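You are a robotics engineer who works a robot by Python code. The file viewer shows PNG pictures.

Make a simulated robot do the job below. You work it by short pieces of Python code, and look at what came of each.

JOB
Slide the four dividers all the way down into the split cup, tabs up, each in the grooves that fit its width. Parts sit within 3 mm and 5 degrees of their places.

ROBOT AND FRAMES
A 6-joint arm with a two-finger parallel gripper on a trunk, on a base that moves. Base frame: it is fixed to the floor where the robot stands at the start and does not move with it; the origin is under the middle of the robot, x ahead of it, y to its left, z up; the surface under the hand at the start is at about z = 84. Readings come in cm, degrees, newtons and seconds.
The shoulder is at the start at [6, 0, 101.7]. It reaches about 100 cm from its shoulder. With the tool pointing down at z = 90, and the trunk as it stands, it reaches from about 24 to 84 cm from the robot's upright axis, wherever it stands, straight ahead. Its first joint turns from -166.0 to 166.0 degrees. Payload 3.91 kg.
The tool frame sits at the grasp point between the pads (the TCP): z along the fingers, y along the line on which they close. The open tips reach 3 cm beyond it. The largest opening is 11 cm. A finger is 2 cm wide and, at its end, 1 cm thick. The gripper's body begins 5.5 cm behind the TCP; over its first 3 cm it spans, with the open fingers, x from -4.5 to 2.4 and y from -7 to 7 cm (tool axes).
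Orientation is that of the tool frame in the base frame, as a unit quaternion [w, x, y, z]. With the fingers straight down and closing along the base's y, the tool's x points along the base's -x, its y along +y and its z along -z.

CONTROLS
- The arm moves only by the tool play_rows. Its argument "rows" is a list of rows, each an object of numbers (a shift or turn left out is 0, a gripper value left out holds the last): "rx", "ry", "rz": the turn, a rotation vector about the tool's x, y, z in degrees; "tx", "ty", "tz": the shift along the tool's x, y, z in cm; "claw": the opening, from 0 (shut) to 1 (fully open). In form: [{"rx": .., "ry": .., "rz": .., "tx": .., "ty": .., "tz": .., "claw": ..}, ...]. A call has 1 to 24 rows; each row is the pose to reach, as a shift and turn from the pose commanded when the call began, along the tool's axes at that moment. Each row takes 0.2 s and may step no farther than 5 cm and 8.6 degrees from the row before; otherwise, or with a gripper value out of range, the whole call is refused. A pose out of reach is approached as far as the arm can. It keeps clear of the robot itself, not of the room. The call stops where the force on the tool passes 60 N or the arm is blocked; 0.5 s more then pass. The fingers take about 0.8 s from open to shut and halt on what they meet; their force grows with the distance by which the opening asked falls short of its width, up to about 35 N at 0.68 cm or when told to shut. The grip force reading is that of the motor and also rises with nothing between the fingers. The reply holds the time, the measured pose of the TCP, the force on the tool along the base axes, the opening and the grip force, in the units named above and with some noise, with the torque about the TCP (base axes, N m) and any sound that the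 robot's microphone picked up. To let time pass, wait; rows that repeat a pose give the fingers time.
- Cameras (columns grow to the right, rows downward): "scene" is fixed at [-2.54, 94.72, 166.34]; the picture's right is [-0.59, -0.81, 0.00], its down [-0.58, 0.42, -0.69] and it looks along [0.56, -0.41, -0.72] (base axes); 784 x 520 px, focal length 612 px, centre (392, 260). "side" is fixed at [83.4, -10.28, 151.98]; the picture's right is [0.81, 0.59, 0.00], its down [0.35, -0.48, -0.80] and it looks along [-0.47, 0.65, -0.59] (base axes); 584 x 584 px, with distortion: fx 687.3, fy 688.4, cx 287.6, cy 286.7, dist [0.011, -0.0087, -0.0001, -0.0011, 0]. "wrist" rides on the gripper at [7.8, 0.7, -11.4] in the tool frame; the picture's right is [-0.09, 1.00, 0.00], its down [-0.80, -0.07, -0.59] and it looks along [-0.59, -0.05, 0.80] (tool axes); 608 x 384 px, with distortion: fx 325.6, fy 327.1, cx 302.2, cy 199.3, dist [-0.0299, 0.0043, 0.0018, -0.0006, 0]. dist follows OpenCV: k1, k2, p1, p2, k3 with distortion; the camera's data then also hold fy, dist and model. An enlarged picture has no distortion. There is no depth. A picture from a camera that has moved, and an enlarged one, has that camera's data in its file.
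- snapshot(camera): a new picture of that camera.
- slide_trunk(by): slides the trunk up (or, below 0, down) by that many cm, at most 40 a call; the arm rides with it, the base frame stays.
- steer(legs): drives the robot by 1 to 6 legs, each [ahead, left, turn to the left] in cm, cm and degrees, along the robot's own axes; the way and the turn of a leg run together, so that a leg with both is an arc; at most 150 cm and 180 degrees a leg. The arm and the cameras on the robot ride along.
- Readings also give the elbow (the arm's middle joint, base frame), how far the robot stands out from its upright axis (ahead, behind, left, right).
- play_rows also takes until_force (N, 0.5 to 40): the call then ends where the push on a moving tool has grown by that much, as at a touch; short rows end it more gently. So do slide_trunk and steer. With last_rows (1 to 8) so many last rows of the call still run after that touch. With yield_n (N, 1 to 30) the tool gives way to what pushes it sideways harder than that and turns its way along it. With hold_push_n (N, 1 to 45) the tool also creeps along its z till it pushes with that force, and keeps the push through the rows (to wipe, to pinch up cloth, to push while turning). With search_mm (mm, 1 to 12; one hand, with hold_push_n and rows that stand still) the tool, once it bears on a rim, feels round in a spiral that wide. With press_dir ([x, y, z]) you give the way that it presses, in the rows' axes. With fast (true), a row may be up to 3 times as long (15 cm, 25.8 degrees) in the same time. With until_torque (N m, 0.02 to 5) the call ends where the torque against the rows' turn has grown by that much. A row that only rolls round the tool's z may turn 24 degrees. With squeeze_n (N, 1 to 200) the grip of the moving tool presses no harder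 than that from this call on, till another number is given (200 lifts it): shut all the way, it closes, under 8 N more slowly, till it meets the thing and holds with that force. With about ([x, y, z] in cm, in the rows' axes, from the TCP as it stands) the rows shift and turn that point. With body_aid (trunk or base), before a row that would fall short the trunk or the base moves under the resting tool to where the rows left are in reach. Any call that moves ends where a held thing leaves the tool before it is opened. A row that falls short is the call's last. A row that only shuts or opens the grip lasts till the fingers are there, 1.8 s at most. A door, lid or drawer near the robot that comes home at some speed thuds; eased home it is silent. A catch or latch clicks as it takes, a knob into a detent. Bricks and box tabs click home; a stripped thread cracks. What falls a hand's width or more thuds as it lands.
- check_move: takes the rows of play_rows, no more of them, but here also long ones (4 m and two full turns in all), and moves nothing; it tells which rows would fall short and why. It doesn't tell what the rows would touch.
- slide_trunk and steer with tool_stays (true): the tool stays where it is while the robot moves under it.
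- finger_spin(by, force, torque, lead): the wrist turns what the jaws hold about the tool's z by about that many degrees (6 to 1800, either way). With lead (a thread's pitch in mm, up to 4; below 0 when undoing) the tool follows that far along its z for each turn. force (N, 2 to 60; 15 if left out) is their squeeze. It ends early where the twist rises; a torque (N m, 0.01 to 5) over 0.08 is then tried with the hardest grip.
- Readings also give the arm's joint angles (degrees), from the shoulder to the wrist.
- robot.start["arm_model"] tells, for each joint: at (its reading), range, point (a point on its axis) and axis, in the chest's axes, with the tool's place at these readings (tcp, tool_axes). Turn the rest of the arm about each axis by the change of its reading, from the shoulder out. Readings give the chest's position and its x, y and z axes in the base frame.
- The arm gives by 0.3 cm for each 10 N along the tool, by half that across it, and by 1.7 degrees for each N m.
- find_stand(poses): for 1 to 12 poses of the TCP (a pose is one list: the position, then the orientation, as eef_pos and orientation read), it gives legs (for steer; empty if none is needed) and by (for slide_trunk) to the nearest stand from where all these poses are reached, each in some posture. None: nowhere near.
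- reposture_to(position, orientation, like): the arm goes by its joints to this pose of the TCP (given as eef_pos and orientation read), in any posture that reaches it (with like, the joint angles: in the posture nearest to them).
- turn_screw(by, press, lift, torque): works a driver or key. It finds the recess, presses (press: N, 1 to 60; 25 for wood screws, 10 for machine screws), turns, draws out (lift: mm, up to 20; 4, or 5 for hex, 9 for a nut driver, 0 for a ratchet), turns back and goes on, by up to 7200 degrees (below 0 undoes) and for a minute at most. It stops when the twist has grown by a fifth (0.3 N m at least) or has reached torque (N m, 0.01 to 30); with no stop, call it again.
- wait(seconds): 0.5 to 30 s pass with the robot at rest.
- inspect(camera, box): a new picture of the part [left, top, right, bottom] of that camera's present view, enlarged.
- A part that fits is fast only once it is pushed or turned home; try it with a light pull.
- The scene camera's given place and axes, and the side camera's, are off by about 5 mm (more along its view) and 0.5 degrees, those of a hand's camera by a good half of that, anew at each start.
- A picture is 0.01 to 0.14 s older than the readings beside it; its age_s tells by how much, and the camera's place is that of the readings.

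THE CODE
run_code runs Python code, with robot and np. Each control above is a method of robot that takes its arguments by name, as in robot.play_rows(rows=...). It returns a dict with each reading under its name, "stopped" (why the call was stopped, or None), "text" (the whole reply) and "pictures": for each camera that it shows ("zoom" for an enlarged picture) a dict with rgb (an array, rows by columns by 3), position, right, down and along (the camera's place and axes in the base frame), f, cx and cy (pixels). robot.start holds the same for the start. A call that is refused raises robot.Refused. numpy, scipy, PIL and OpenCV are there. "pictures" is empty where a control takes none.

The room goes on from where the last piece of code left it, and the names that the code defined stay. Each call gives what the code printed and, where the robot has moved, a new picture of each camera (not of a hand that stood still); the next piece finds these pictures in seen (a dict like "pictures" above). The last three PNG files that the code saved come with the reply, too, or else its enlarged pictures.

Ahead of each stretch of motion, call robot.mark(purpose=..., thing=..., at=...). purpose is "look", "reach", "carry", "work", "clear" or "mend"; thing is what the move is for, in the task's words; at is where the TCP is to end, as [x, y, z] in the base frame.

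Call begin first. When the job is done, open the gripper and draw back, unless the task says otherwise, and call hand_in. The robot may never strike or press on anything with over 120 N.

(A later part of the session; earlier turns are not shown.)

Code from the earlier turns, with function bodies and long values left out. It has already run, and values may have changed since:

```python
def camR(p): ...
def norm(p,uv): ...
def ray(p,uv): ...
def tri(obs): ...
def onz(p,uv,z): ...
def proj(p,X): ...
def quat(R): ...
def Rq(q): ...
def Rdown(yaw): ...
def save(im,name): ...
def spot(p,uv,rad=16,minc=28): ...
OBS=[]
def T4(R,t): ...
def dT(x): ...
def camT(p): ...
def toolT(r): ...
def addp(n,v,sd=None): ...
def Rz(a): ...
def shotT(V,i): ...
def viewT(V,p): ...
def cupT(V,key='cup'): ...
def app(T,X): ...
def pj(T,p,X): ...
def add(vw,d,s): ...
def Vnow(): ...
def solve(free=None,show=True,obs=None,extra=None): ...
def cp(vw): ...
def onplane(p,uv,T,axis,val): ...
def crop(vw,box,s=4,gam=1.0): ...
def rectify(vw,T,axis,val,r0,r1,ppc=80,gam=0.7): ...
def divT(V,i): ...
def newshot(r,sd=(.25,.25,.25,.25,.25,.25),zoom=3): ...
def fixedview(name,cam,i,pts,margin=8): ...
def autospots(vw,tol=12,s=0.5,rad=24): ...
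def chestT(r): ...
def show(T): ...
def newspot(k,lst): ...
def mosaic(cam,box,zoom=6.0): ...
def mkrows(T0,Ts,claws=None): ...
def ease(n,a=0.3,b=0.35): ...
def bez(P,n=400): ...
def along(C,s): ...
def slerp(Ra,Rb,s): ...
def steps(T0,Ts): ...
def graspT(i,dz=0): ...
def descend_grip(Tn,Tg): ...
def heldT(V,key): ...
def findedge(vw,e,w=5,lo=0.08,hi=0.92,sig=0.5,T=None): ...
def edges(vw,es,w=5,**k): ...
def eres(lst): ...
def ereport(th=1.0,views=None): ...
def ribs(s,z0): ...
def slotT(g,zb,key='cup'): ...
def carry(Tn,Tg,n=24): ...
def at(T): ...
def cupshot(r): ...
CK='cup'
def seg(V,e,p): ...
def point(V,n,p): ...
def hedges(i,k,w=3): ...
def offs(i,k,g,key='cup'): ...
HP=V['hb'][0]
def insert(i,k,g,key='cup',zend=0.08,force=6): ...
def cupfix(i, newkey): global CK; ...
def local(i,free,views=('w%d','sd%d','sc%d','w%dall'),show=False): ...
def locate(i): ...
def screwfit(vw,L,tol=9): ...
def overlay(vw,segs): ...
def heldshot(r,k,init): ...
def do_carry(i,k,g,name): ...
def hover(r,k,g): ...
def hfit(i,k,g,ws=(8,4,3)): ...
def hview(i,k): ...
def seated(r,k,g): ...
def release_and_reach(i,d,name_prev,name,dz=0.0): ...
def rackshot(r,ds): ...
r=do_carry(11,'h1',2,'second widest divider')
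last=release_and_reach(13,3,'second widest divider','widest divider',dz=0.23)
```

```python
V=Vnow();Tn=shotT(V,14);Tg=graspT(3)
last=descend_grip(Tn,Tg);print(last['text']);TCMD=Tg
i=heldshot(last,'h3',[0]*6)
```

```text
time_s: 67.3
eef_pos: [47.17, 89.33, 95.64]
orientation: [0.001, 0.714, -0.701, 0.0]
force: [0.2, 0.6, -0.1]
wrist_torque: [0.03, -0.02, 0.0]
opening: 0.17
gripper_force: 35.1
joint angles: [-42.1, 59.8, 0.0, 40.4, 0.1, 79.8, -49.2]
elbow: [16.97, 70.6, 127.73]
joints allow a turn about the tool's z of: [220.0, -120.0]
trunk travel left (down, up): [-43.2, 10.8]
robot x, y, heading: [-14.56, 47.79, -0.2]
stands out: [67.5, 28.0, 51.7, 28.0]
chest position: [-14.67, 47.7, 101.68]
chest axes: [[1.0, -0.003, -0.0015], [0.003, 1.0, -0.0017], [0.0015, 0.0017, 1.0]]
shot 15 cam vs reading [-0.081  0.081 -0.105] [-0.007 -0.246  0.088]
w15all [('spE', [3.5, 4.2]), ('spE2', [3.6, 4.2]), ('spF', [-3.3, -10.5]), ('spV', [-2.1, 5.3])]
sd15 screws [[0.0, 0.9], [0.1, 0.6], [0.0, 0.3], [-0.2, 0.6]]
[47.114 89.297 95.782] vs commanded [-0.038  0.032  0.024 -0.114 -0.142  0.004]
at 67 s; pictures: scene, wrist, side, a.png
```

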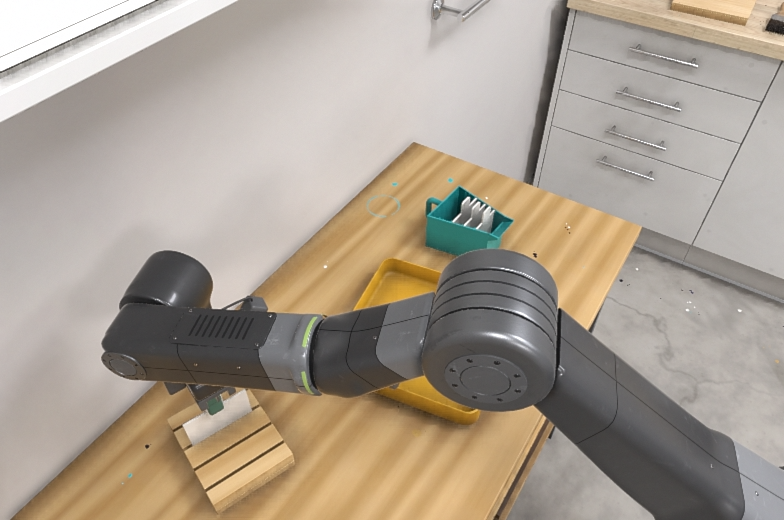

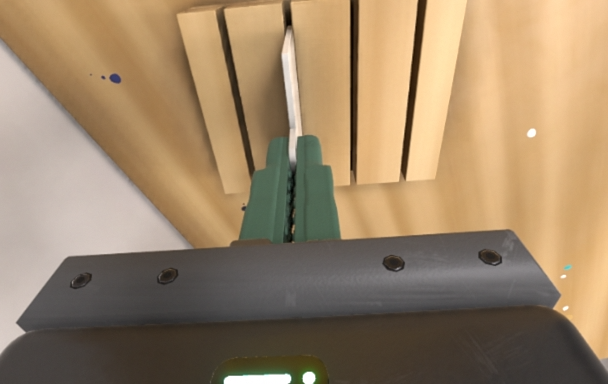

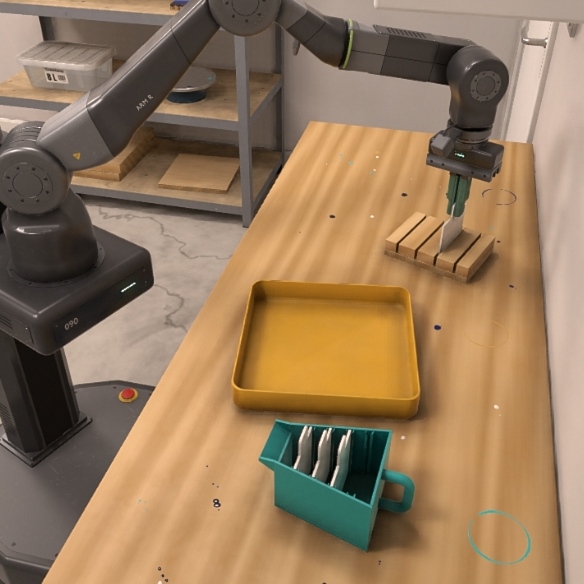

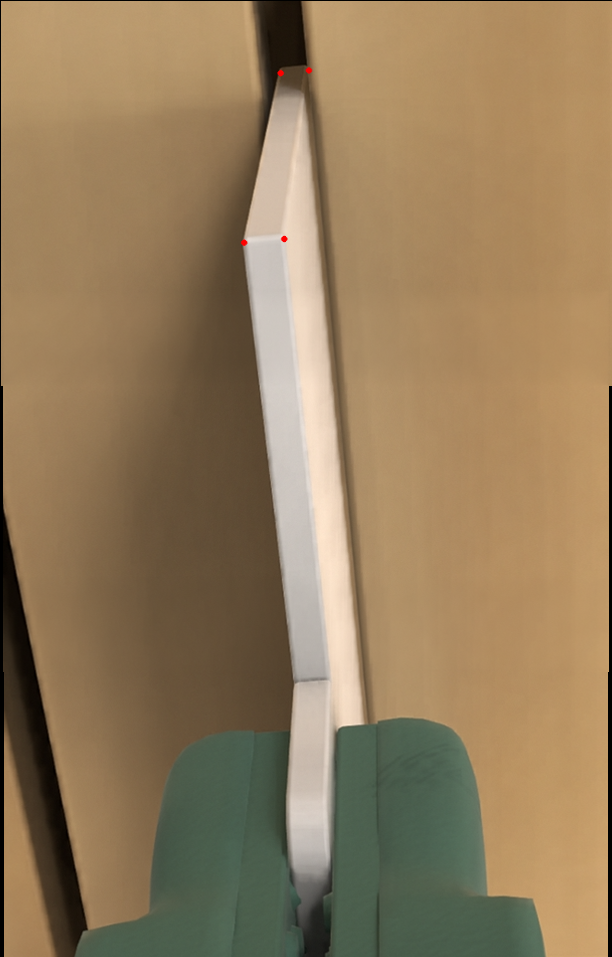

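```python
OBS[:]=[o for o in OBS if not(o[0]=='w15all' and o[1]=='spF')];local(15,['shot15'])
r=do_carry(15,'h3',3,'widest divider')
if r:
    last=r;i=hover(last,'h3',3)
```

```text
every row is in reach 3.6902092796434274
[[ 9.649  9.579 10.76 ]
 [ 9.475  6.71  10.496]
 [ 9.327  4.259 10.182]
 [ 9.208  2.3    9.814]
 [ 9.123  0.901  9.388]
 [ 9.078  0.158  8.906]
 [ 9.071  0.054  8.63 ]]
time_s: 73.2
eef_pos: [61.19, 34.84, 103.24]
orientation: [0.0, 0.809, -0.588, 0.001]
force: [0.5, -0.3, -0.7]
wrist_torque: [0.02, -0.05, 0.01]
opening: 0.17
gripper_force: 35.2
joint angles: [4.9, 59.3, 0.0, 29.2, 0.0, 91.3, -112.9]
elbow: [25.37, 44.39, 128.47]
joints allow a turn about the tool's z of: [280.0, -60.0]
trunk travel left (down, up): [-43.2, 10.8]
robot x, y, heading: [-14.56, 47.79, -0.2]
stands out: [82.1, 28.0, 28.0, 28.0]
chest position: [-14.62, 47.62, 101.74]
chest axes: [[1.0, -0.003, -0.0021], [0.003, 1.0, 0.0003], [0.0021, -0.0003, 1.0]] [ 61.075  34.946 103.292]
shot 16 cam vs reading [-0.194  0.083 -0.014] [ 0.022 -0.233  0.18 ]
sc16 missed [('c', 'backo', -1)]
sc16 missed [('c', 'backo', -1)]
cup [52.454 32.126 17.864]
w16all [('spA', [0.2, 0.8]), ('spB', [0.2, 0.8]), ('spH', [1.1, 1.2]), ('spI', [1.1, 1.3]), ('spJ', [1.3, 1.2])]
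  edge w16 ('c', 'rimo', -1) [-0.962  1.395]
  edge w16 ('c', 'backi', -1) [-1.492  0.533]
  edge w16 ('c', 'backi', 1) [1.433 0.127]
sd16 missed [('h', 'h3', (-1, -1, 0.5), (-1, -1, 1))]
sd16 missed [('h', 'h3', (-1, -1, 0.5), (-1, -1, 1))]
sd16 missed [('h', 'h3', (-1, -1, 0.5), (-1, -1, 1))]
  edge w16 ('c', 'rimo', -1) [-1.02   1.343]
  edge w16 ('c', 'backi', -1) [-1.66   0.333]
  edge w16 ('c', 'backi', 1) [1.593 0.271]
  edge sd16 ('h', 'h3', (0.9, -1, 2), (-0.9, -1, 2)) [1.223 0.549]
  edge w16 ('h', 'h3', (0.9, 1, 2), (-0.4, 1, 2)) [-0.747 -1.194]
h3 [ 0.042 -0.008 -0.047 -0.108  0.104  0.096]
bottom corners, middle, shoulder (u,v,z):
 [[ 0.028 -4.56   8.611]
 [ 0.045  4.687  8.61 ]
 [ 0.036  0.063  8.61 ]
 [ 0.04   0.064 16.013]] 
 inner half width 4.693080479789934 half w 4.623278657145776 rim 7.762478263712143 rot [-0.03   0.005  0.105]
at 73 s; pictures: scene, wrist, side, a.png
```

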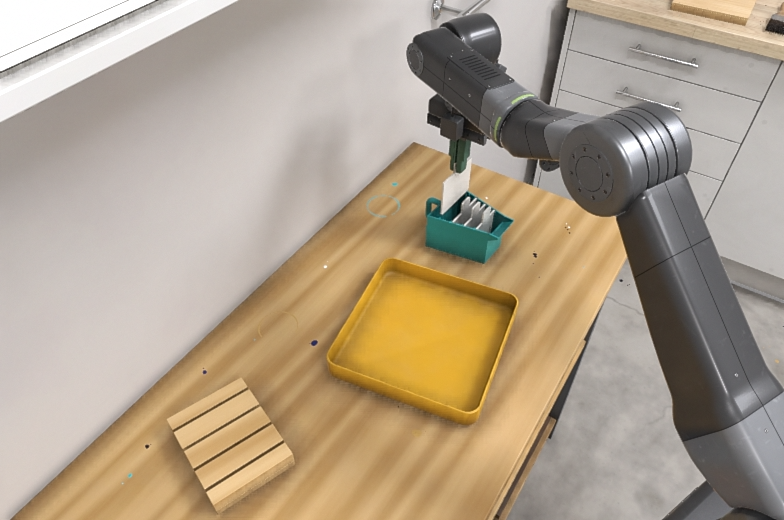

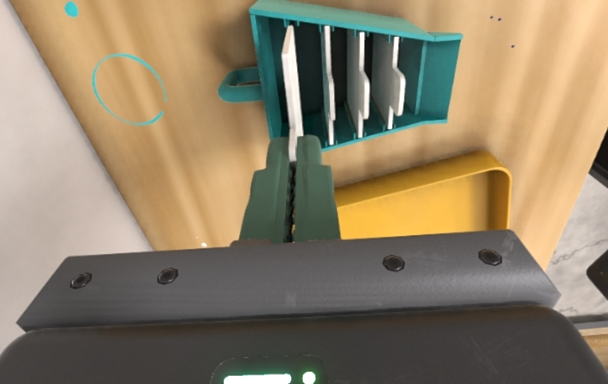

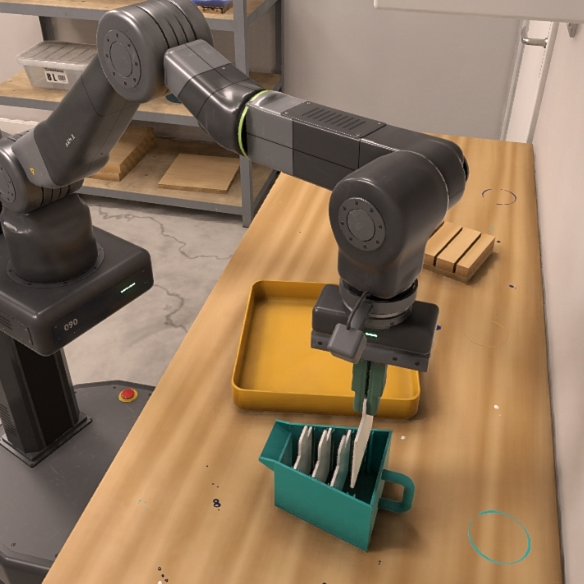

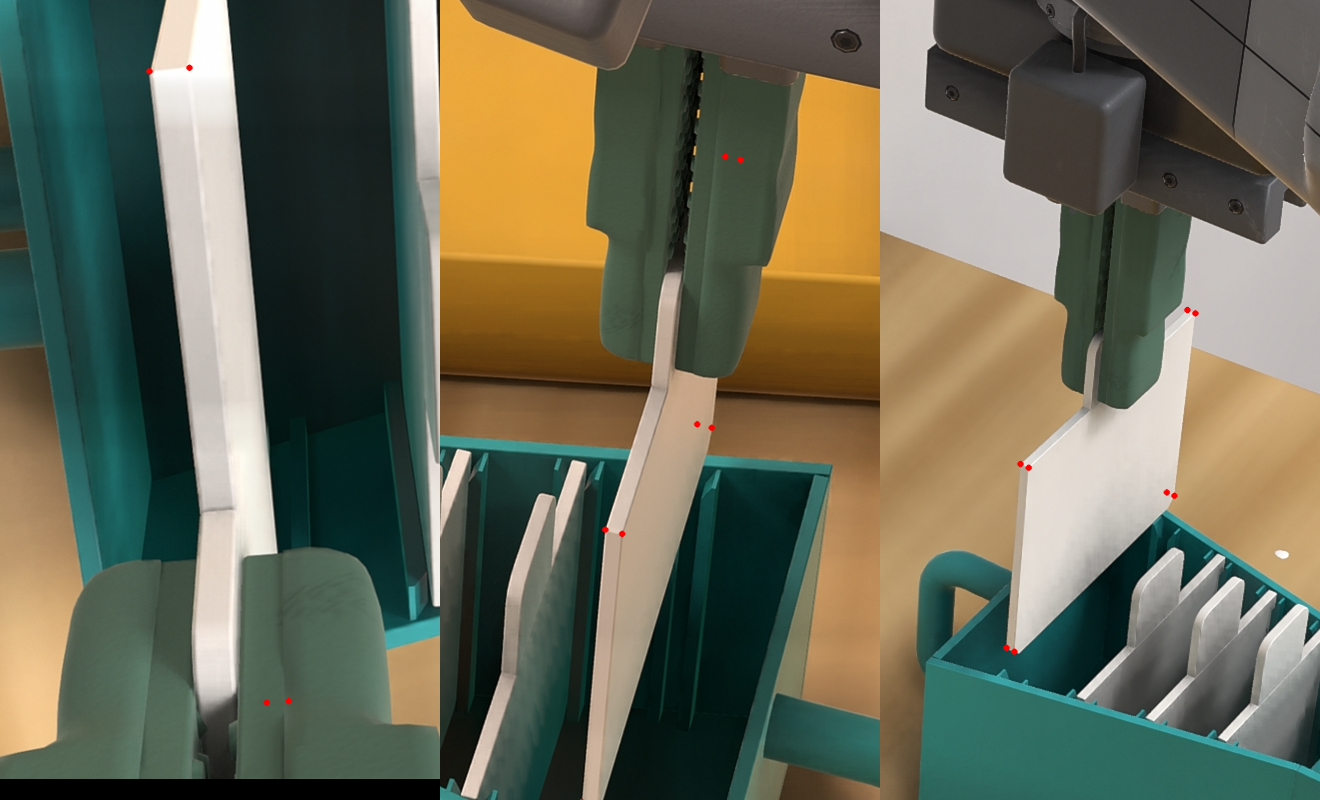

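```python
last=insert(16,'h3',3,CK,zend=0.12);print(last['stopped'],last['text'])
i=seated(last,'h3',3)
```

```text
23 rows; end [61.073 34.94  94.738]
None time_s: 77.9
eef_pos: [61.09, 34.7, 94.85]
orientation: [0.0, 0.809, -0.588, 0.001]
force: [-0.1, -0.6, 4.1]
wrist_torque: [-0.02, 0.07, 0.0]
opening: 0.17
gripper_force: 34.8
joint angles: [5.0, 62.4, 0.0, 36.6, 0.0, 80.9, -113.1]
elbow: [26.73, 44.57, 126.15]
joints allow a turn about the tool's z of: [280.0, -60.0]
trunk travel left (down, up): [-43.2, 10.8]
robot x, y, heading: [-14.56, 47.79, -0.2]
stands out: [82.0, 28.0, 28.0, 28.0]
chest position: [-14.65, 47.63, 101.75]
chest axes: [[1.0, -0.0029, -0.0018], [0.0029, 1.0, 0.0002], [0.0018, -0.0002, 1.0]]
shot 17 cam vs reading [-0.16   0.043 -0.048] [ 0.07  -0.258  0.264]
sc17 missed [('c', 'backo', -1)]
sc17 missed [('c', 'backo', -1)]
cup [52.424 32.123 17.82 ]
w17all [('spH', [-0.6, -0.0]), ('spI', [-0.5, 0.1]), ('spJ', [-0.4, 0.1])]
w17 missed [('c', 'rimi', -1), ('c', 'backo', -1), ('c', 'backo', 1), ('c', 'backi', -1), ('c', 'backi', 1)]
w17 missed [('c', 'backo', 1), ('c', 'backi', 1)]
  edge w17 ('c', 'rimo', -1) [-1.248 -0.174]
[61.017 34.882 94.958]
bottom corners, middle, shoulder (u,v,z):
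 [[-0.03  -4.661  0.34 ]
 [-0.017  4.585  0.34 ]
 [-0.024 -0.038  0.34 ]
 [-0.029 -0.038  7.743]] 
 inner half width 4.693080479789934 half w 4.623278657145776 rim 7.762478263712143 rot [ 0.041 -0.003  0.083]
at 78 s; pictures: scene, wrist, side, a.png, b.png
```

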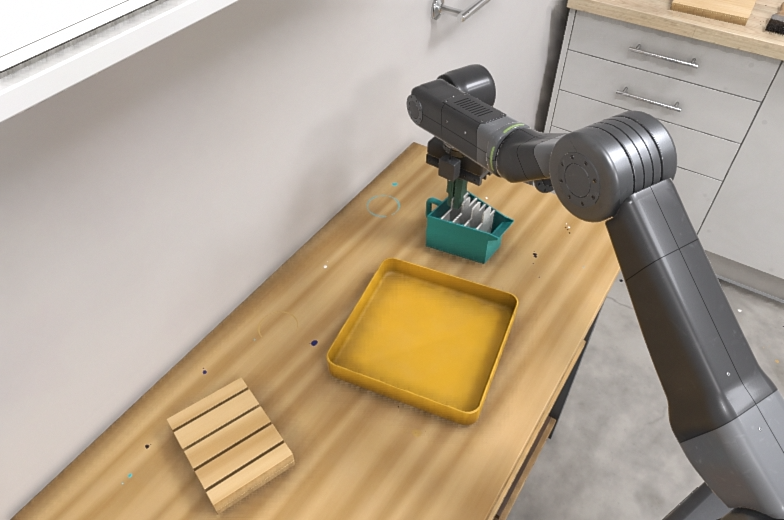

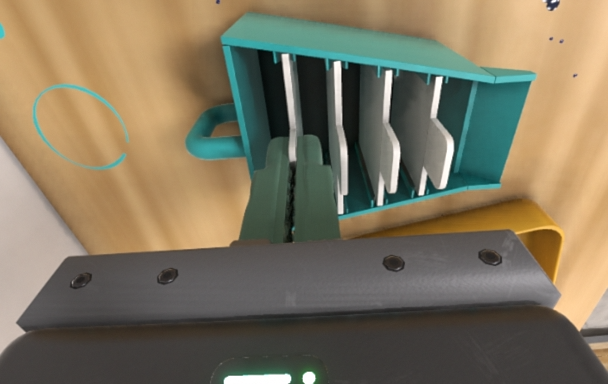

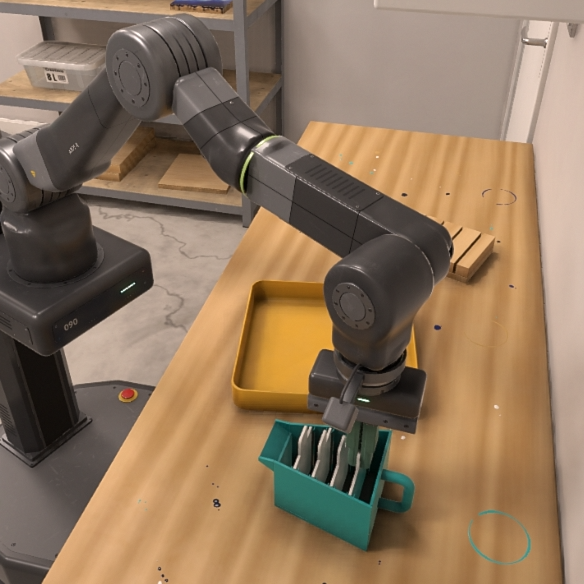

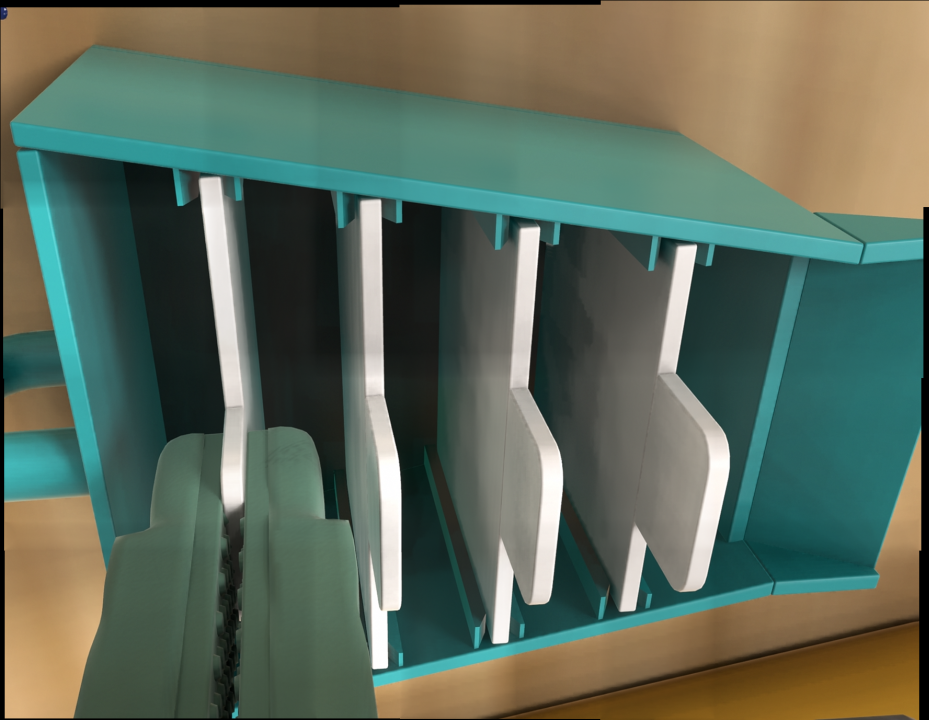

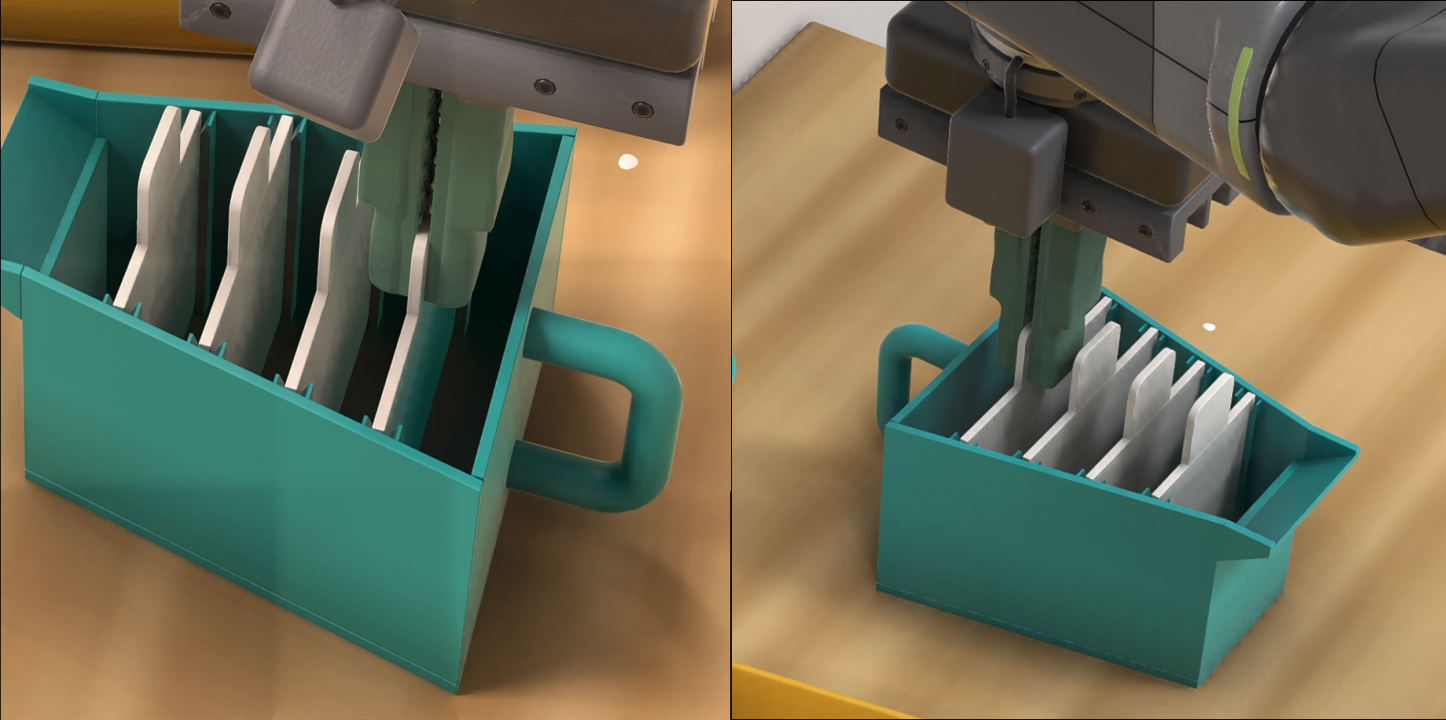

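```python
V=Vnow();Tn=shotT(V,17).copy();Tn[2,3]-=0.22;p0=Tn[:3,3];p1=np.array([51.,37.,110.]);pa=p0+[0,0,3.5]
robot.mark(purpose='clear',thing='widest divider',at=p1.tolist())
r=robot.play_rows(rows=[dict(claw=1.3/11)]);print(r['opening'],r['force'],r['stopped']);assert r['opening']>1.0
s=ease(12,0.35,0.4);Pp=along(np.r_[bez([p0,pa],20)[:-1],bez([pa,np.r_[p0[:2],106.],p1])],s)
cl=np.full(12,1.3/11);j=int(np.argmax(Pp[:,2]>101.5));cl[j:]=np.clip(np.linspace(0.25,1.15,12-j),0,1)
rows=mkrows(Tn,[T4(Tn[:3,:3],p) for p in Pp],cl);c=robot.check_move(rows=rows)['text'];assert 'every row' in c
last=robot.play_rows(rows=rows);print(last['text'])
i=cupshot(last);cupfix(i,'cup%d'%i);locate(i);V=Vnow()
X=[app(cupT(V,CK),[V['cupe'][1]+g*V['cupe'][2],sv*V['d%d'%d][3]/2,0.35+HP]) for g,d in enumerate((2,4,1,3)) for sv in(1,-1)]
save(overlay('w%d'%i,X),'a.png');save(overlay('sd%d'%i,X)[-900:],'b.png');save(overlay('sc%d'%i,X)[-600:],'c.png')
```

```text
1.28 [-0.2, 0.6, 0.5] None
time_s: 81.6
eef_pos: [51.21, 36.97, 110.0]
orientation: [0.0, 0.809, -0.588, 0.001]
force: [-0.2, 0.2, -0.6]
wrist_torque: [0.0, -0.02, 0.02]
opening: 10.99
gripper_force: 0.1
joint angles: [3.9, 41.2, 0.0, 51.5, 0.2, 87.1, -111.9]
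elbow: [15.77, 46.06, 137.23]
joints allow a turn about the tool's z of: [280.0, -60.0]
trunk travel left (down, up): [-43.2, 10.8]
robot x, y, heading: [-14.56, 47.79, -0.2]
stands out: [73.0, 28.0, 28.0, 28.0]
chest position: [-14.67, 47.63, 101.74]
chest axes: [[1.0, -0.003, -0.0016], [0.003, 1.0, 0.0002], [0.0016, -0.0002, 1.0]]
shot 18 cam vs reading [-0.071  0.111 -0.089] [ 0.078 -0.411  0.115]
cup [52.421 32.123 17.829]
w18all [('spS', [-0.1, 0.5])]
w18 missed [('c', 'rimo', -1), ('c', 'rimi', -1), ('c', 'backo', -1), ('c', 'backi', -1), ('c', 'bot', -1), ('c', 'vh', -1), ('c', 'vs', -1, 5.5)]
w18 missed [('c', 'rimo', -1), ('c', 'rimi', -1), ('c', 'backo', -1), ('c', 'backi', -1), ('c', 'bot', -1), ('c', 'vh', -1), ('c', 'vs', -1, 5.5)]
at 82 s; pictures: scene, wrist, side, a.png, b.png, c.png
```

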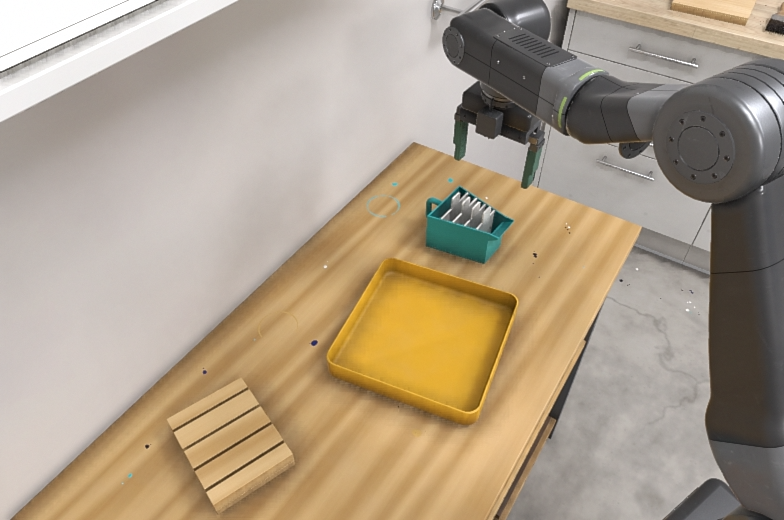

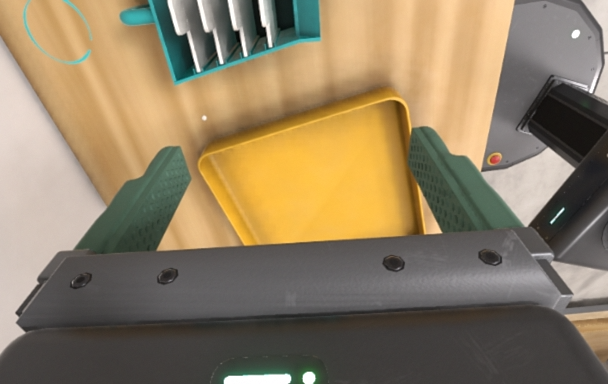

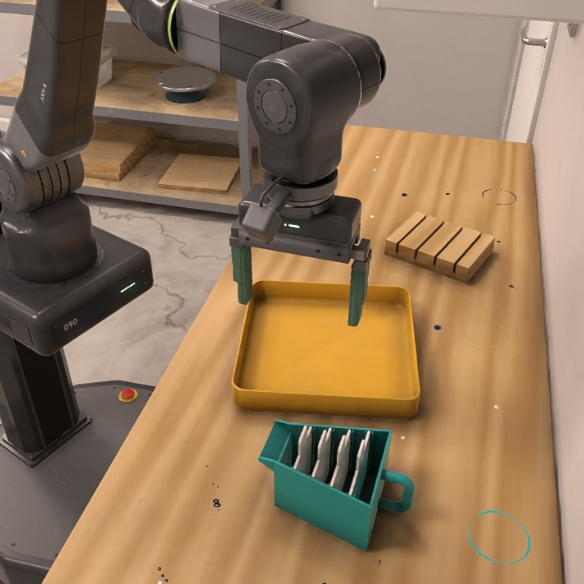

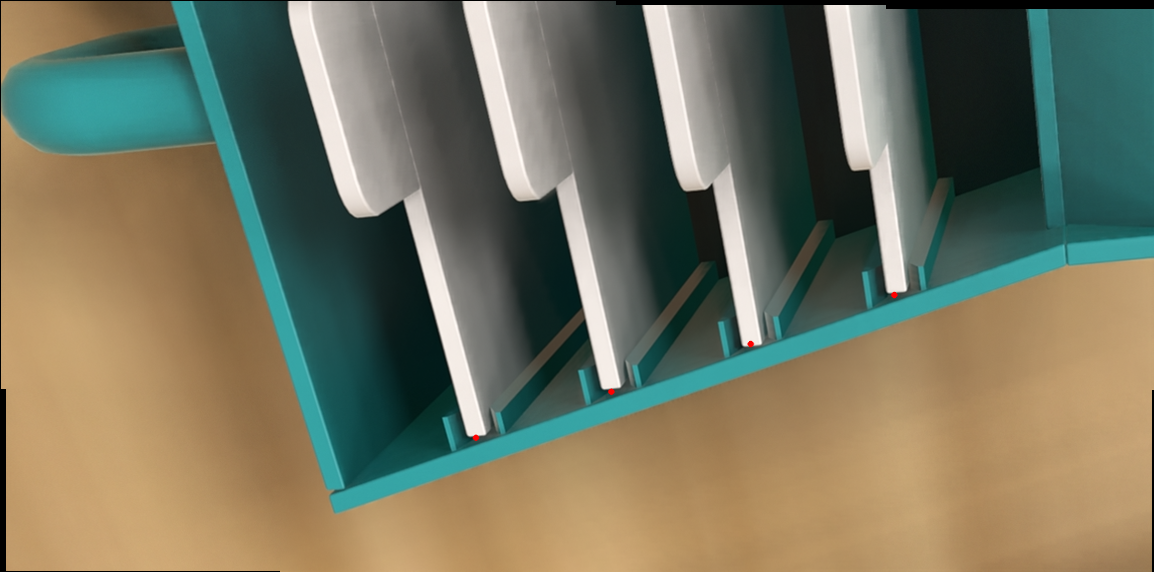

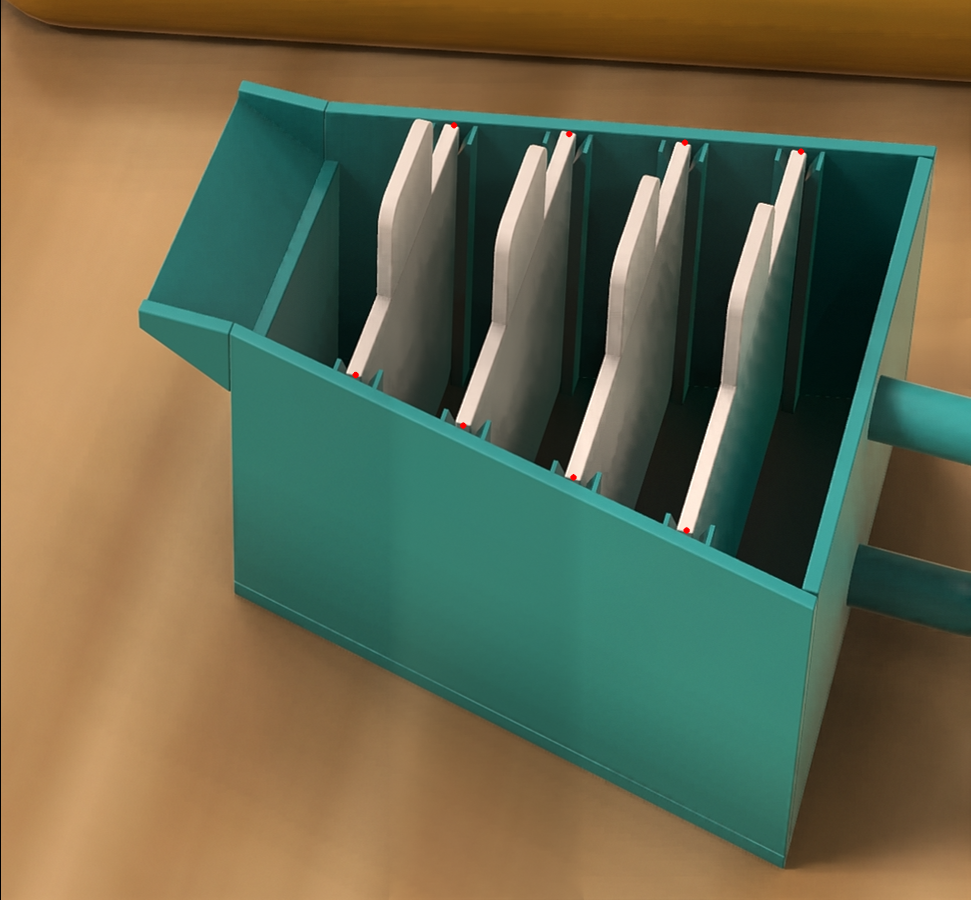

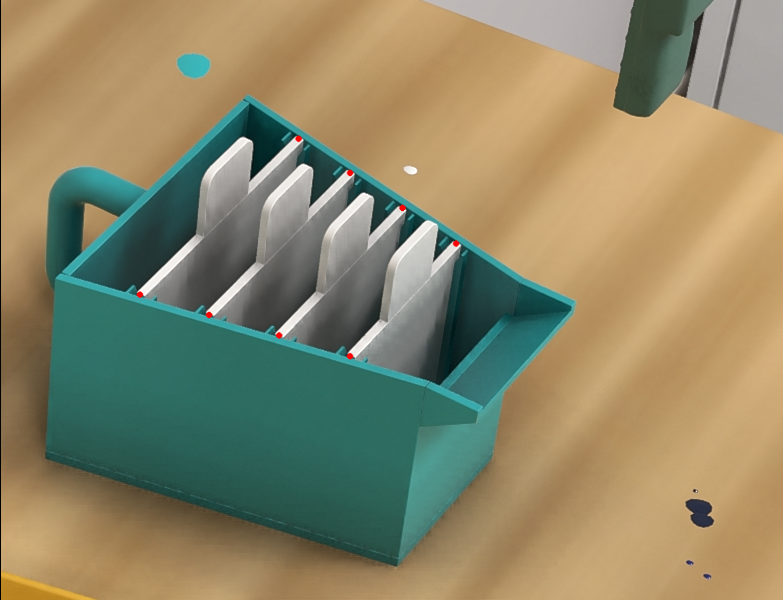

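Request:
hand_in()

```text
Handed in.
```

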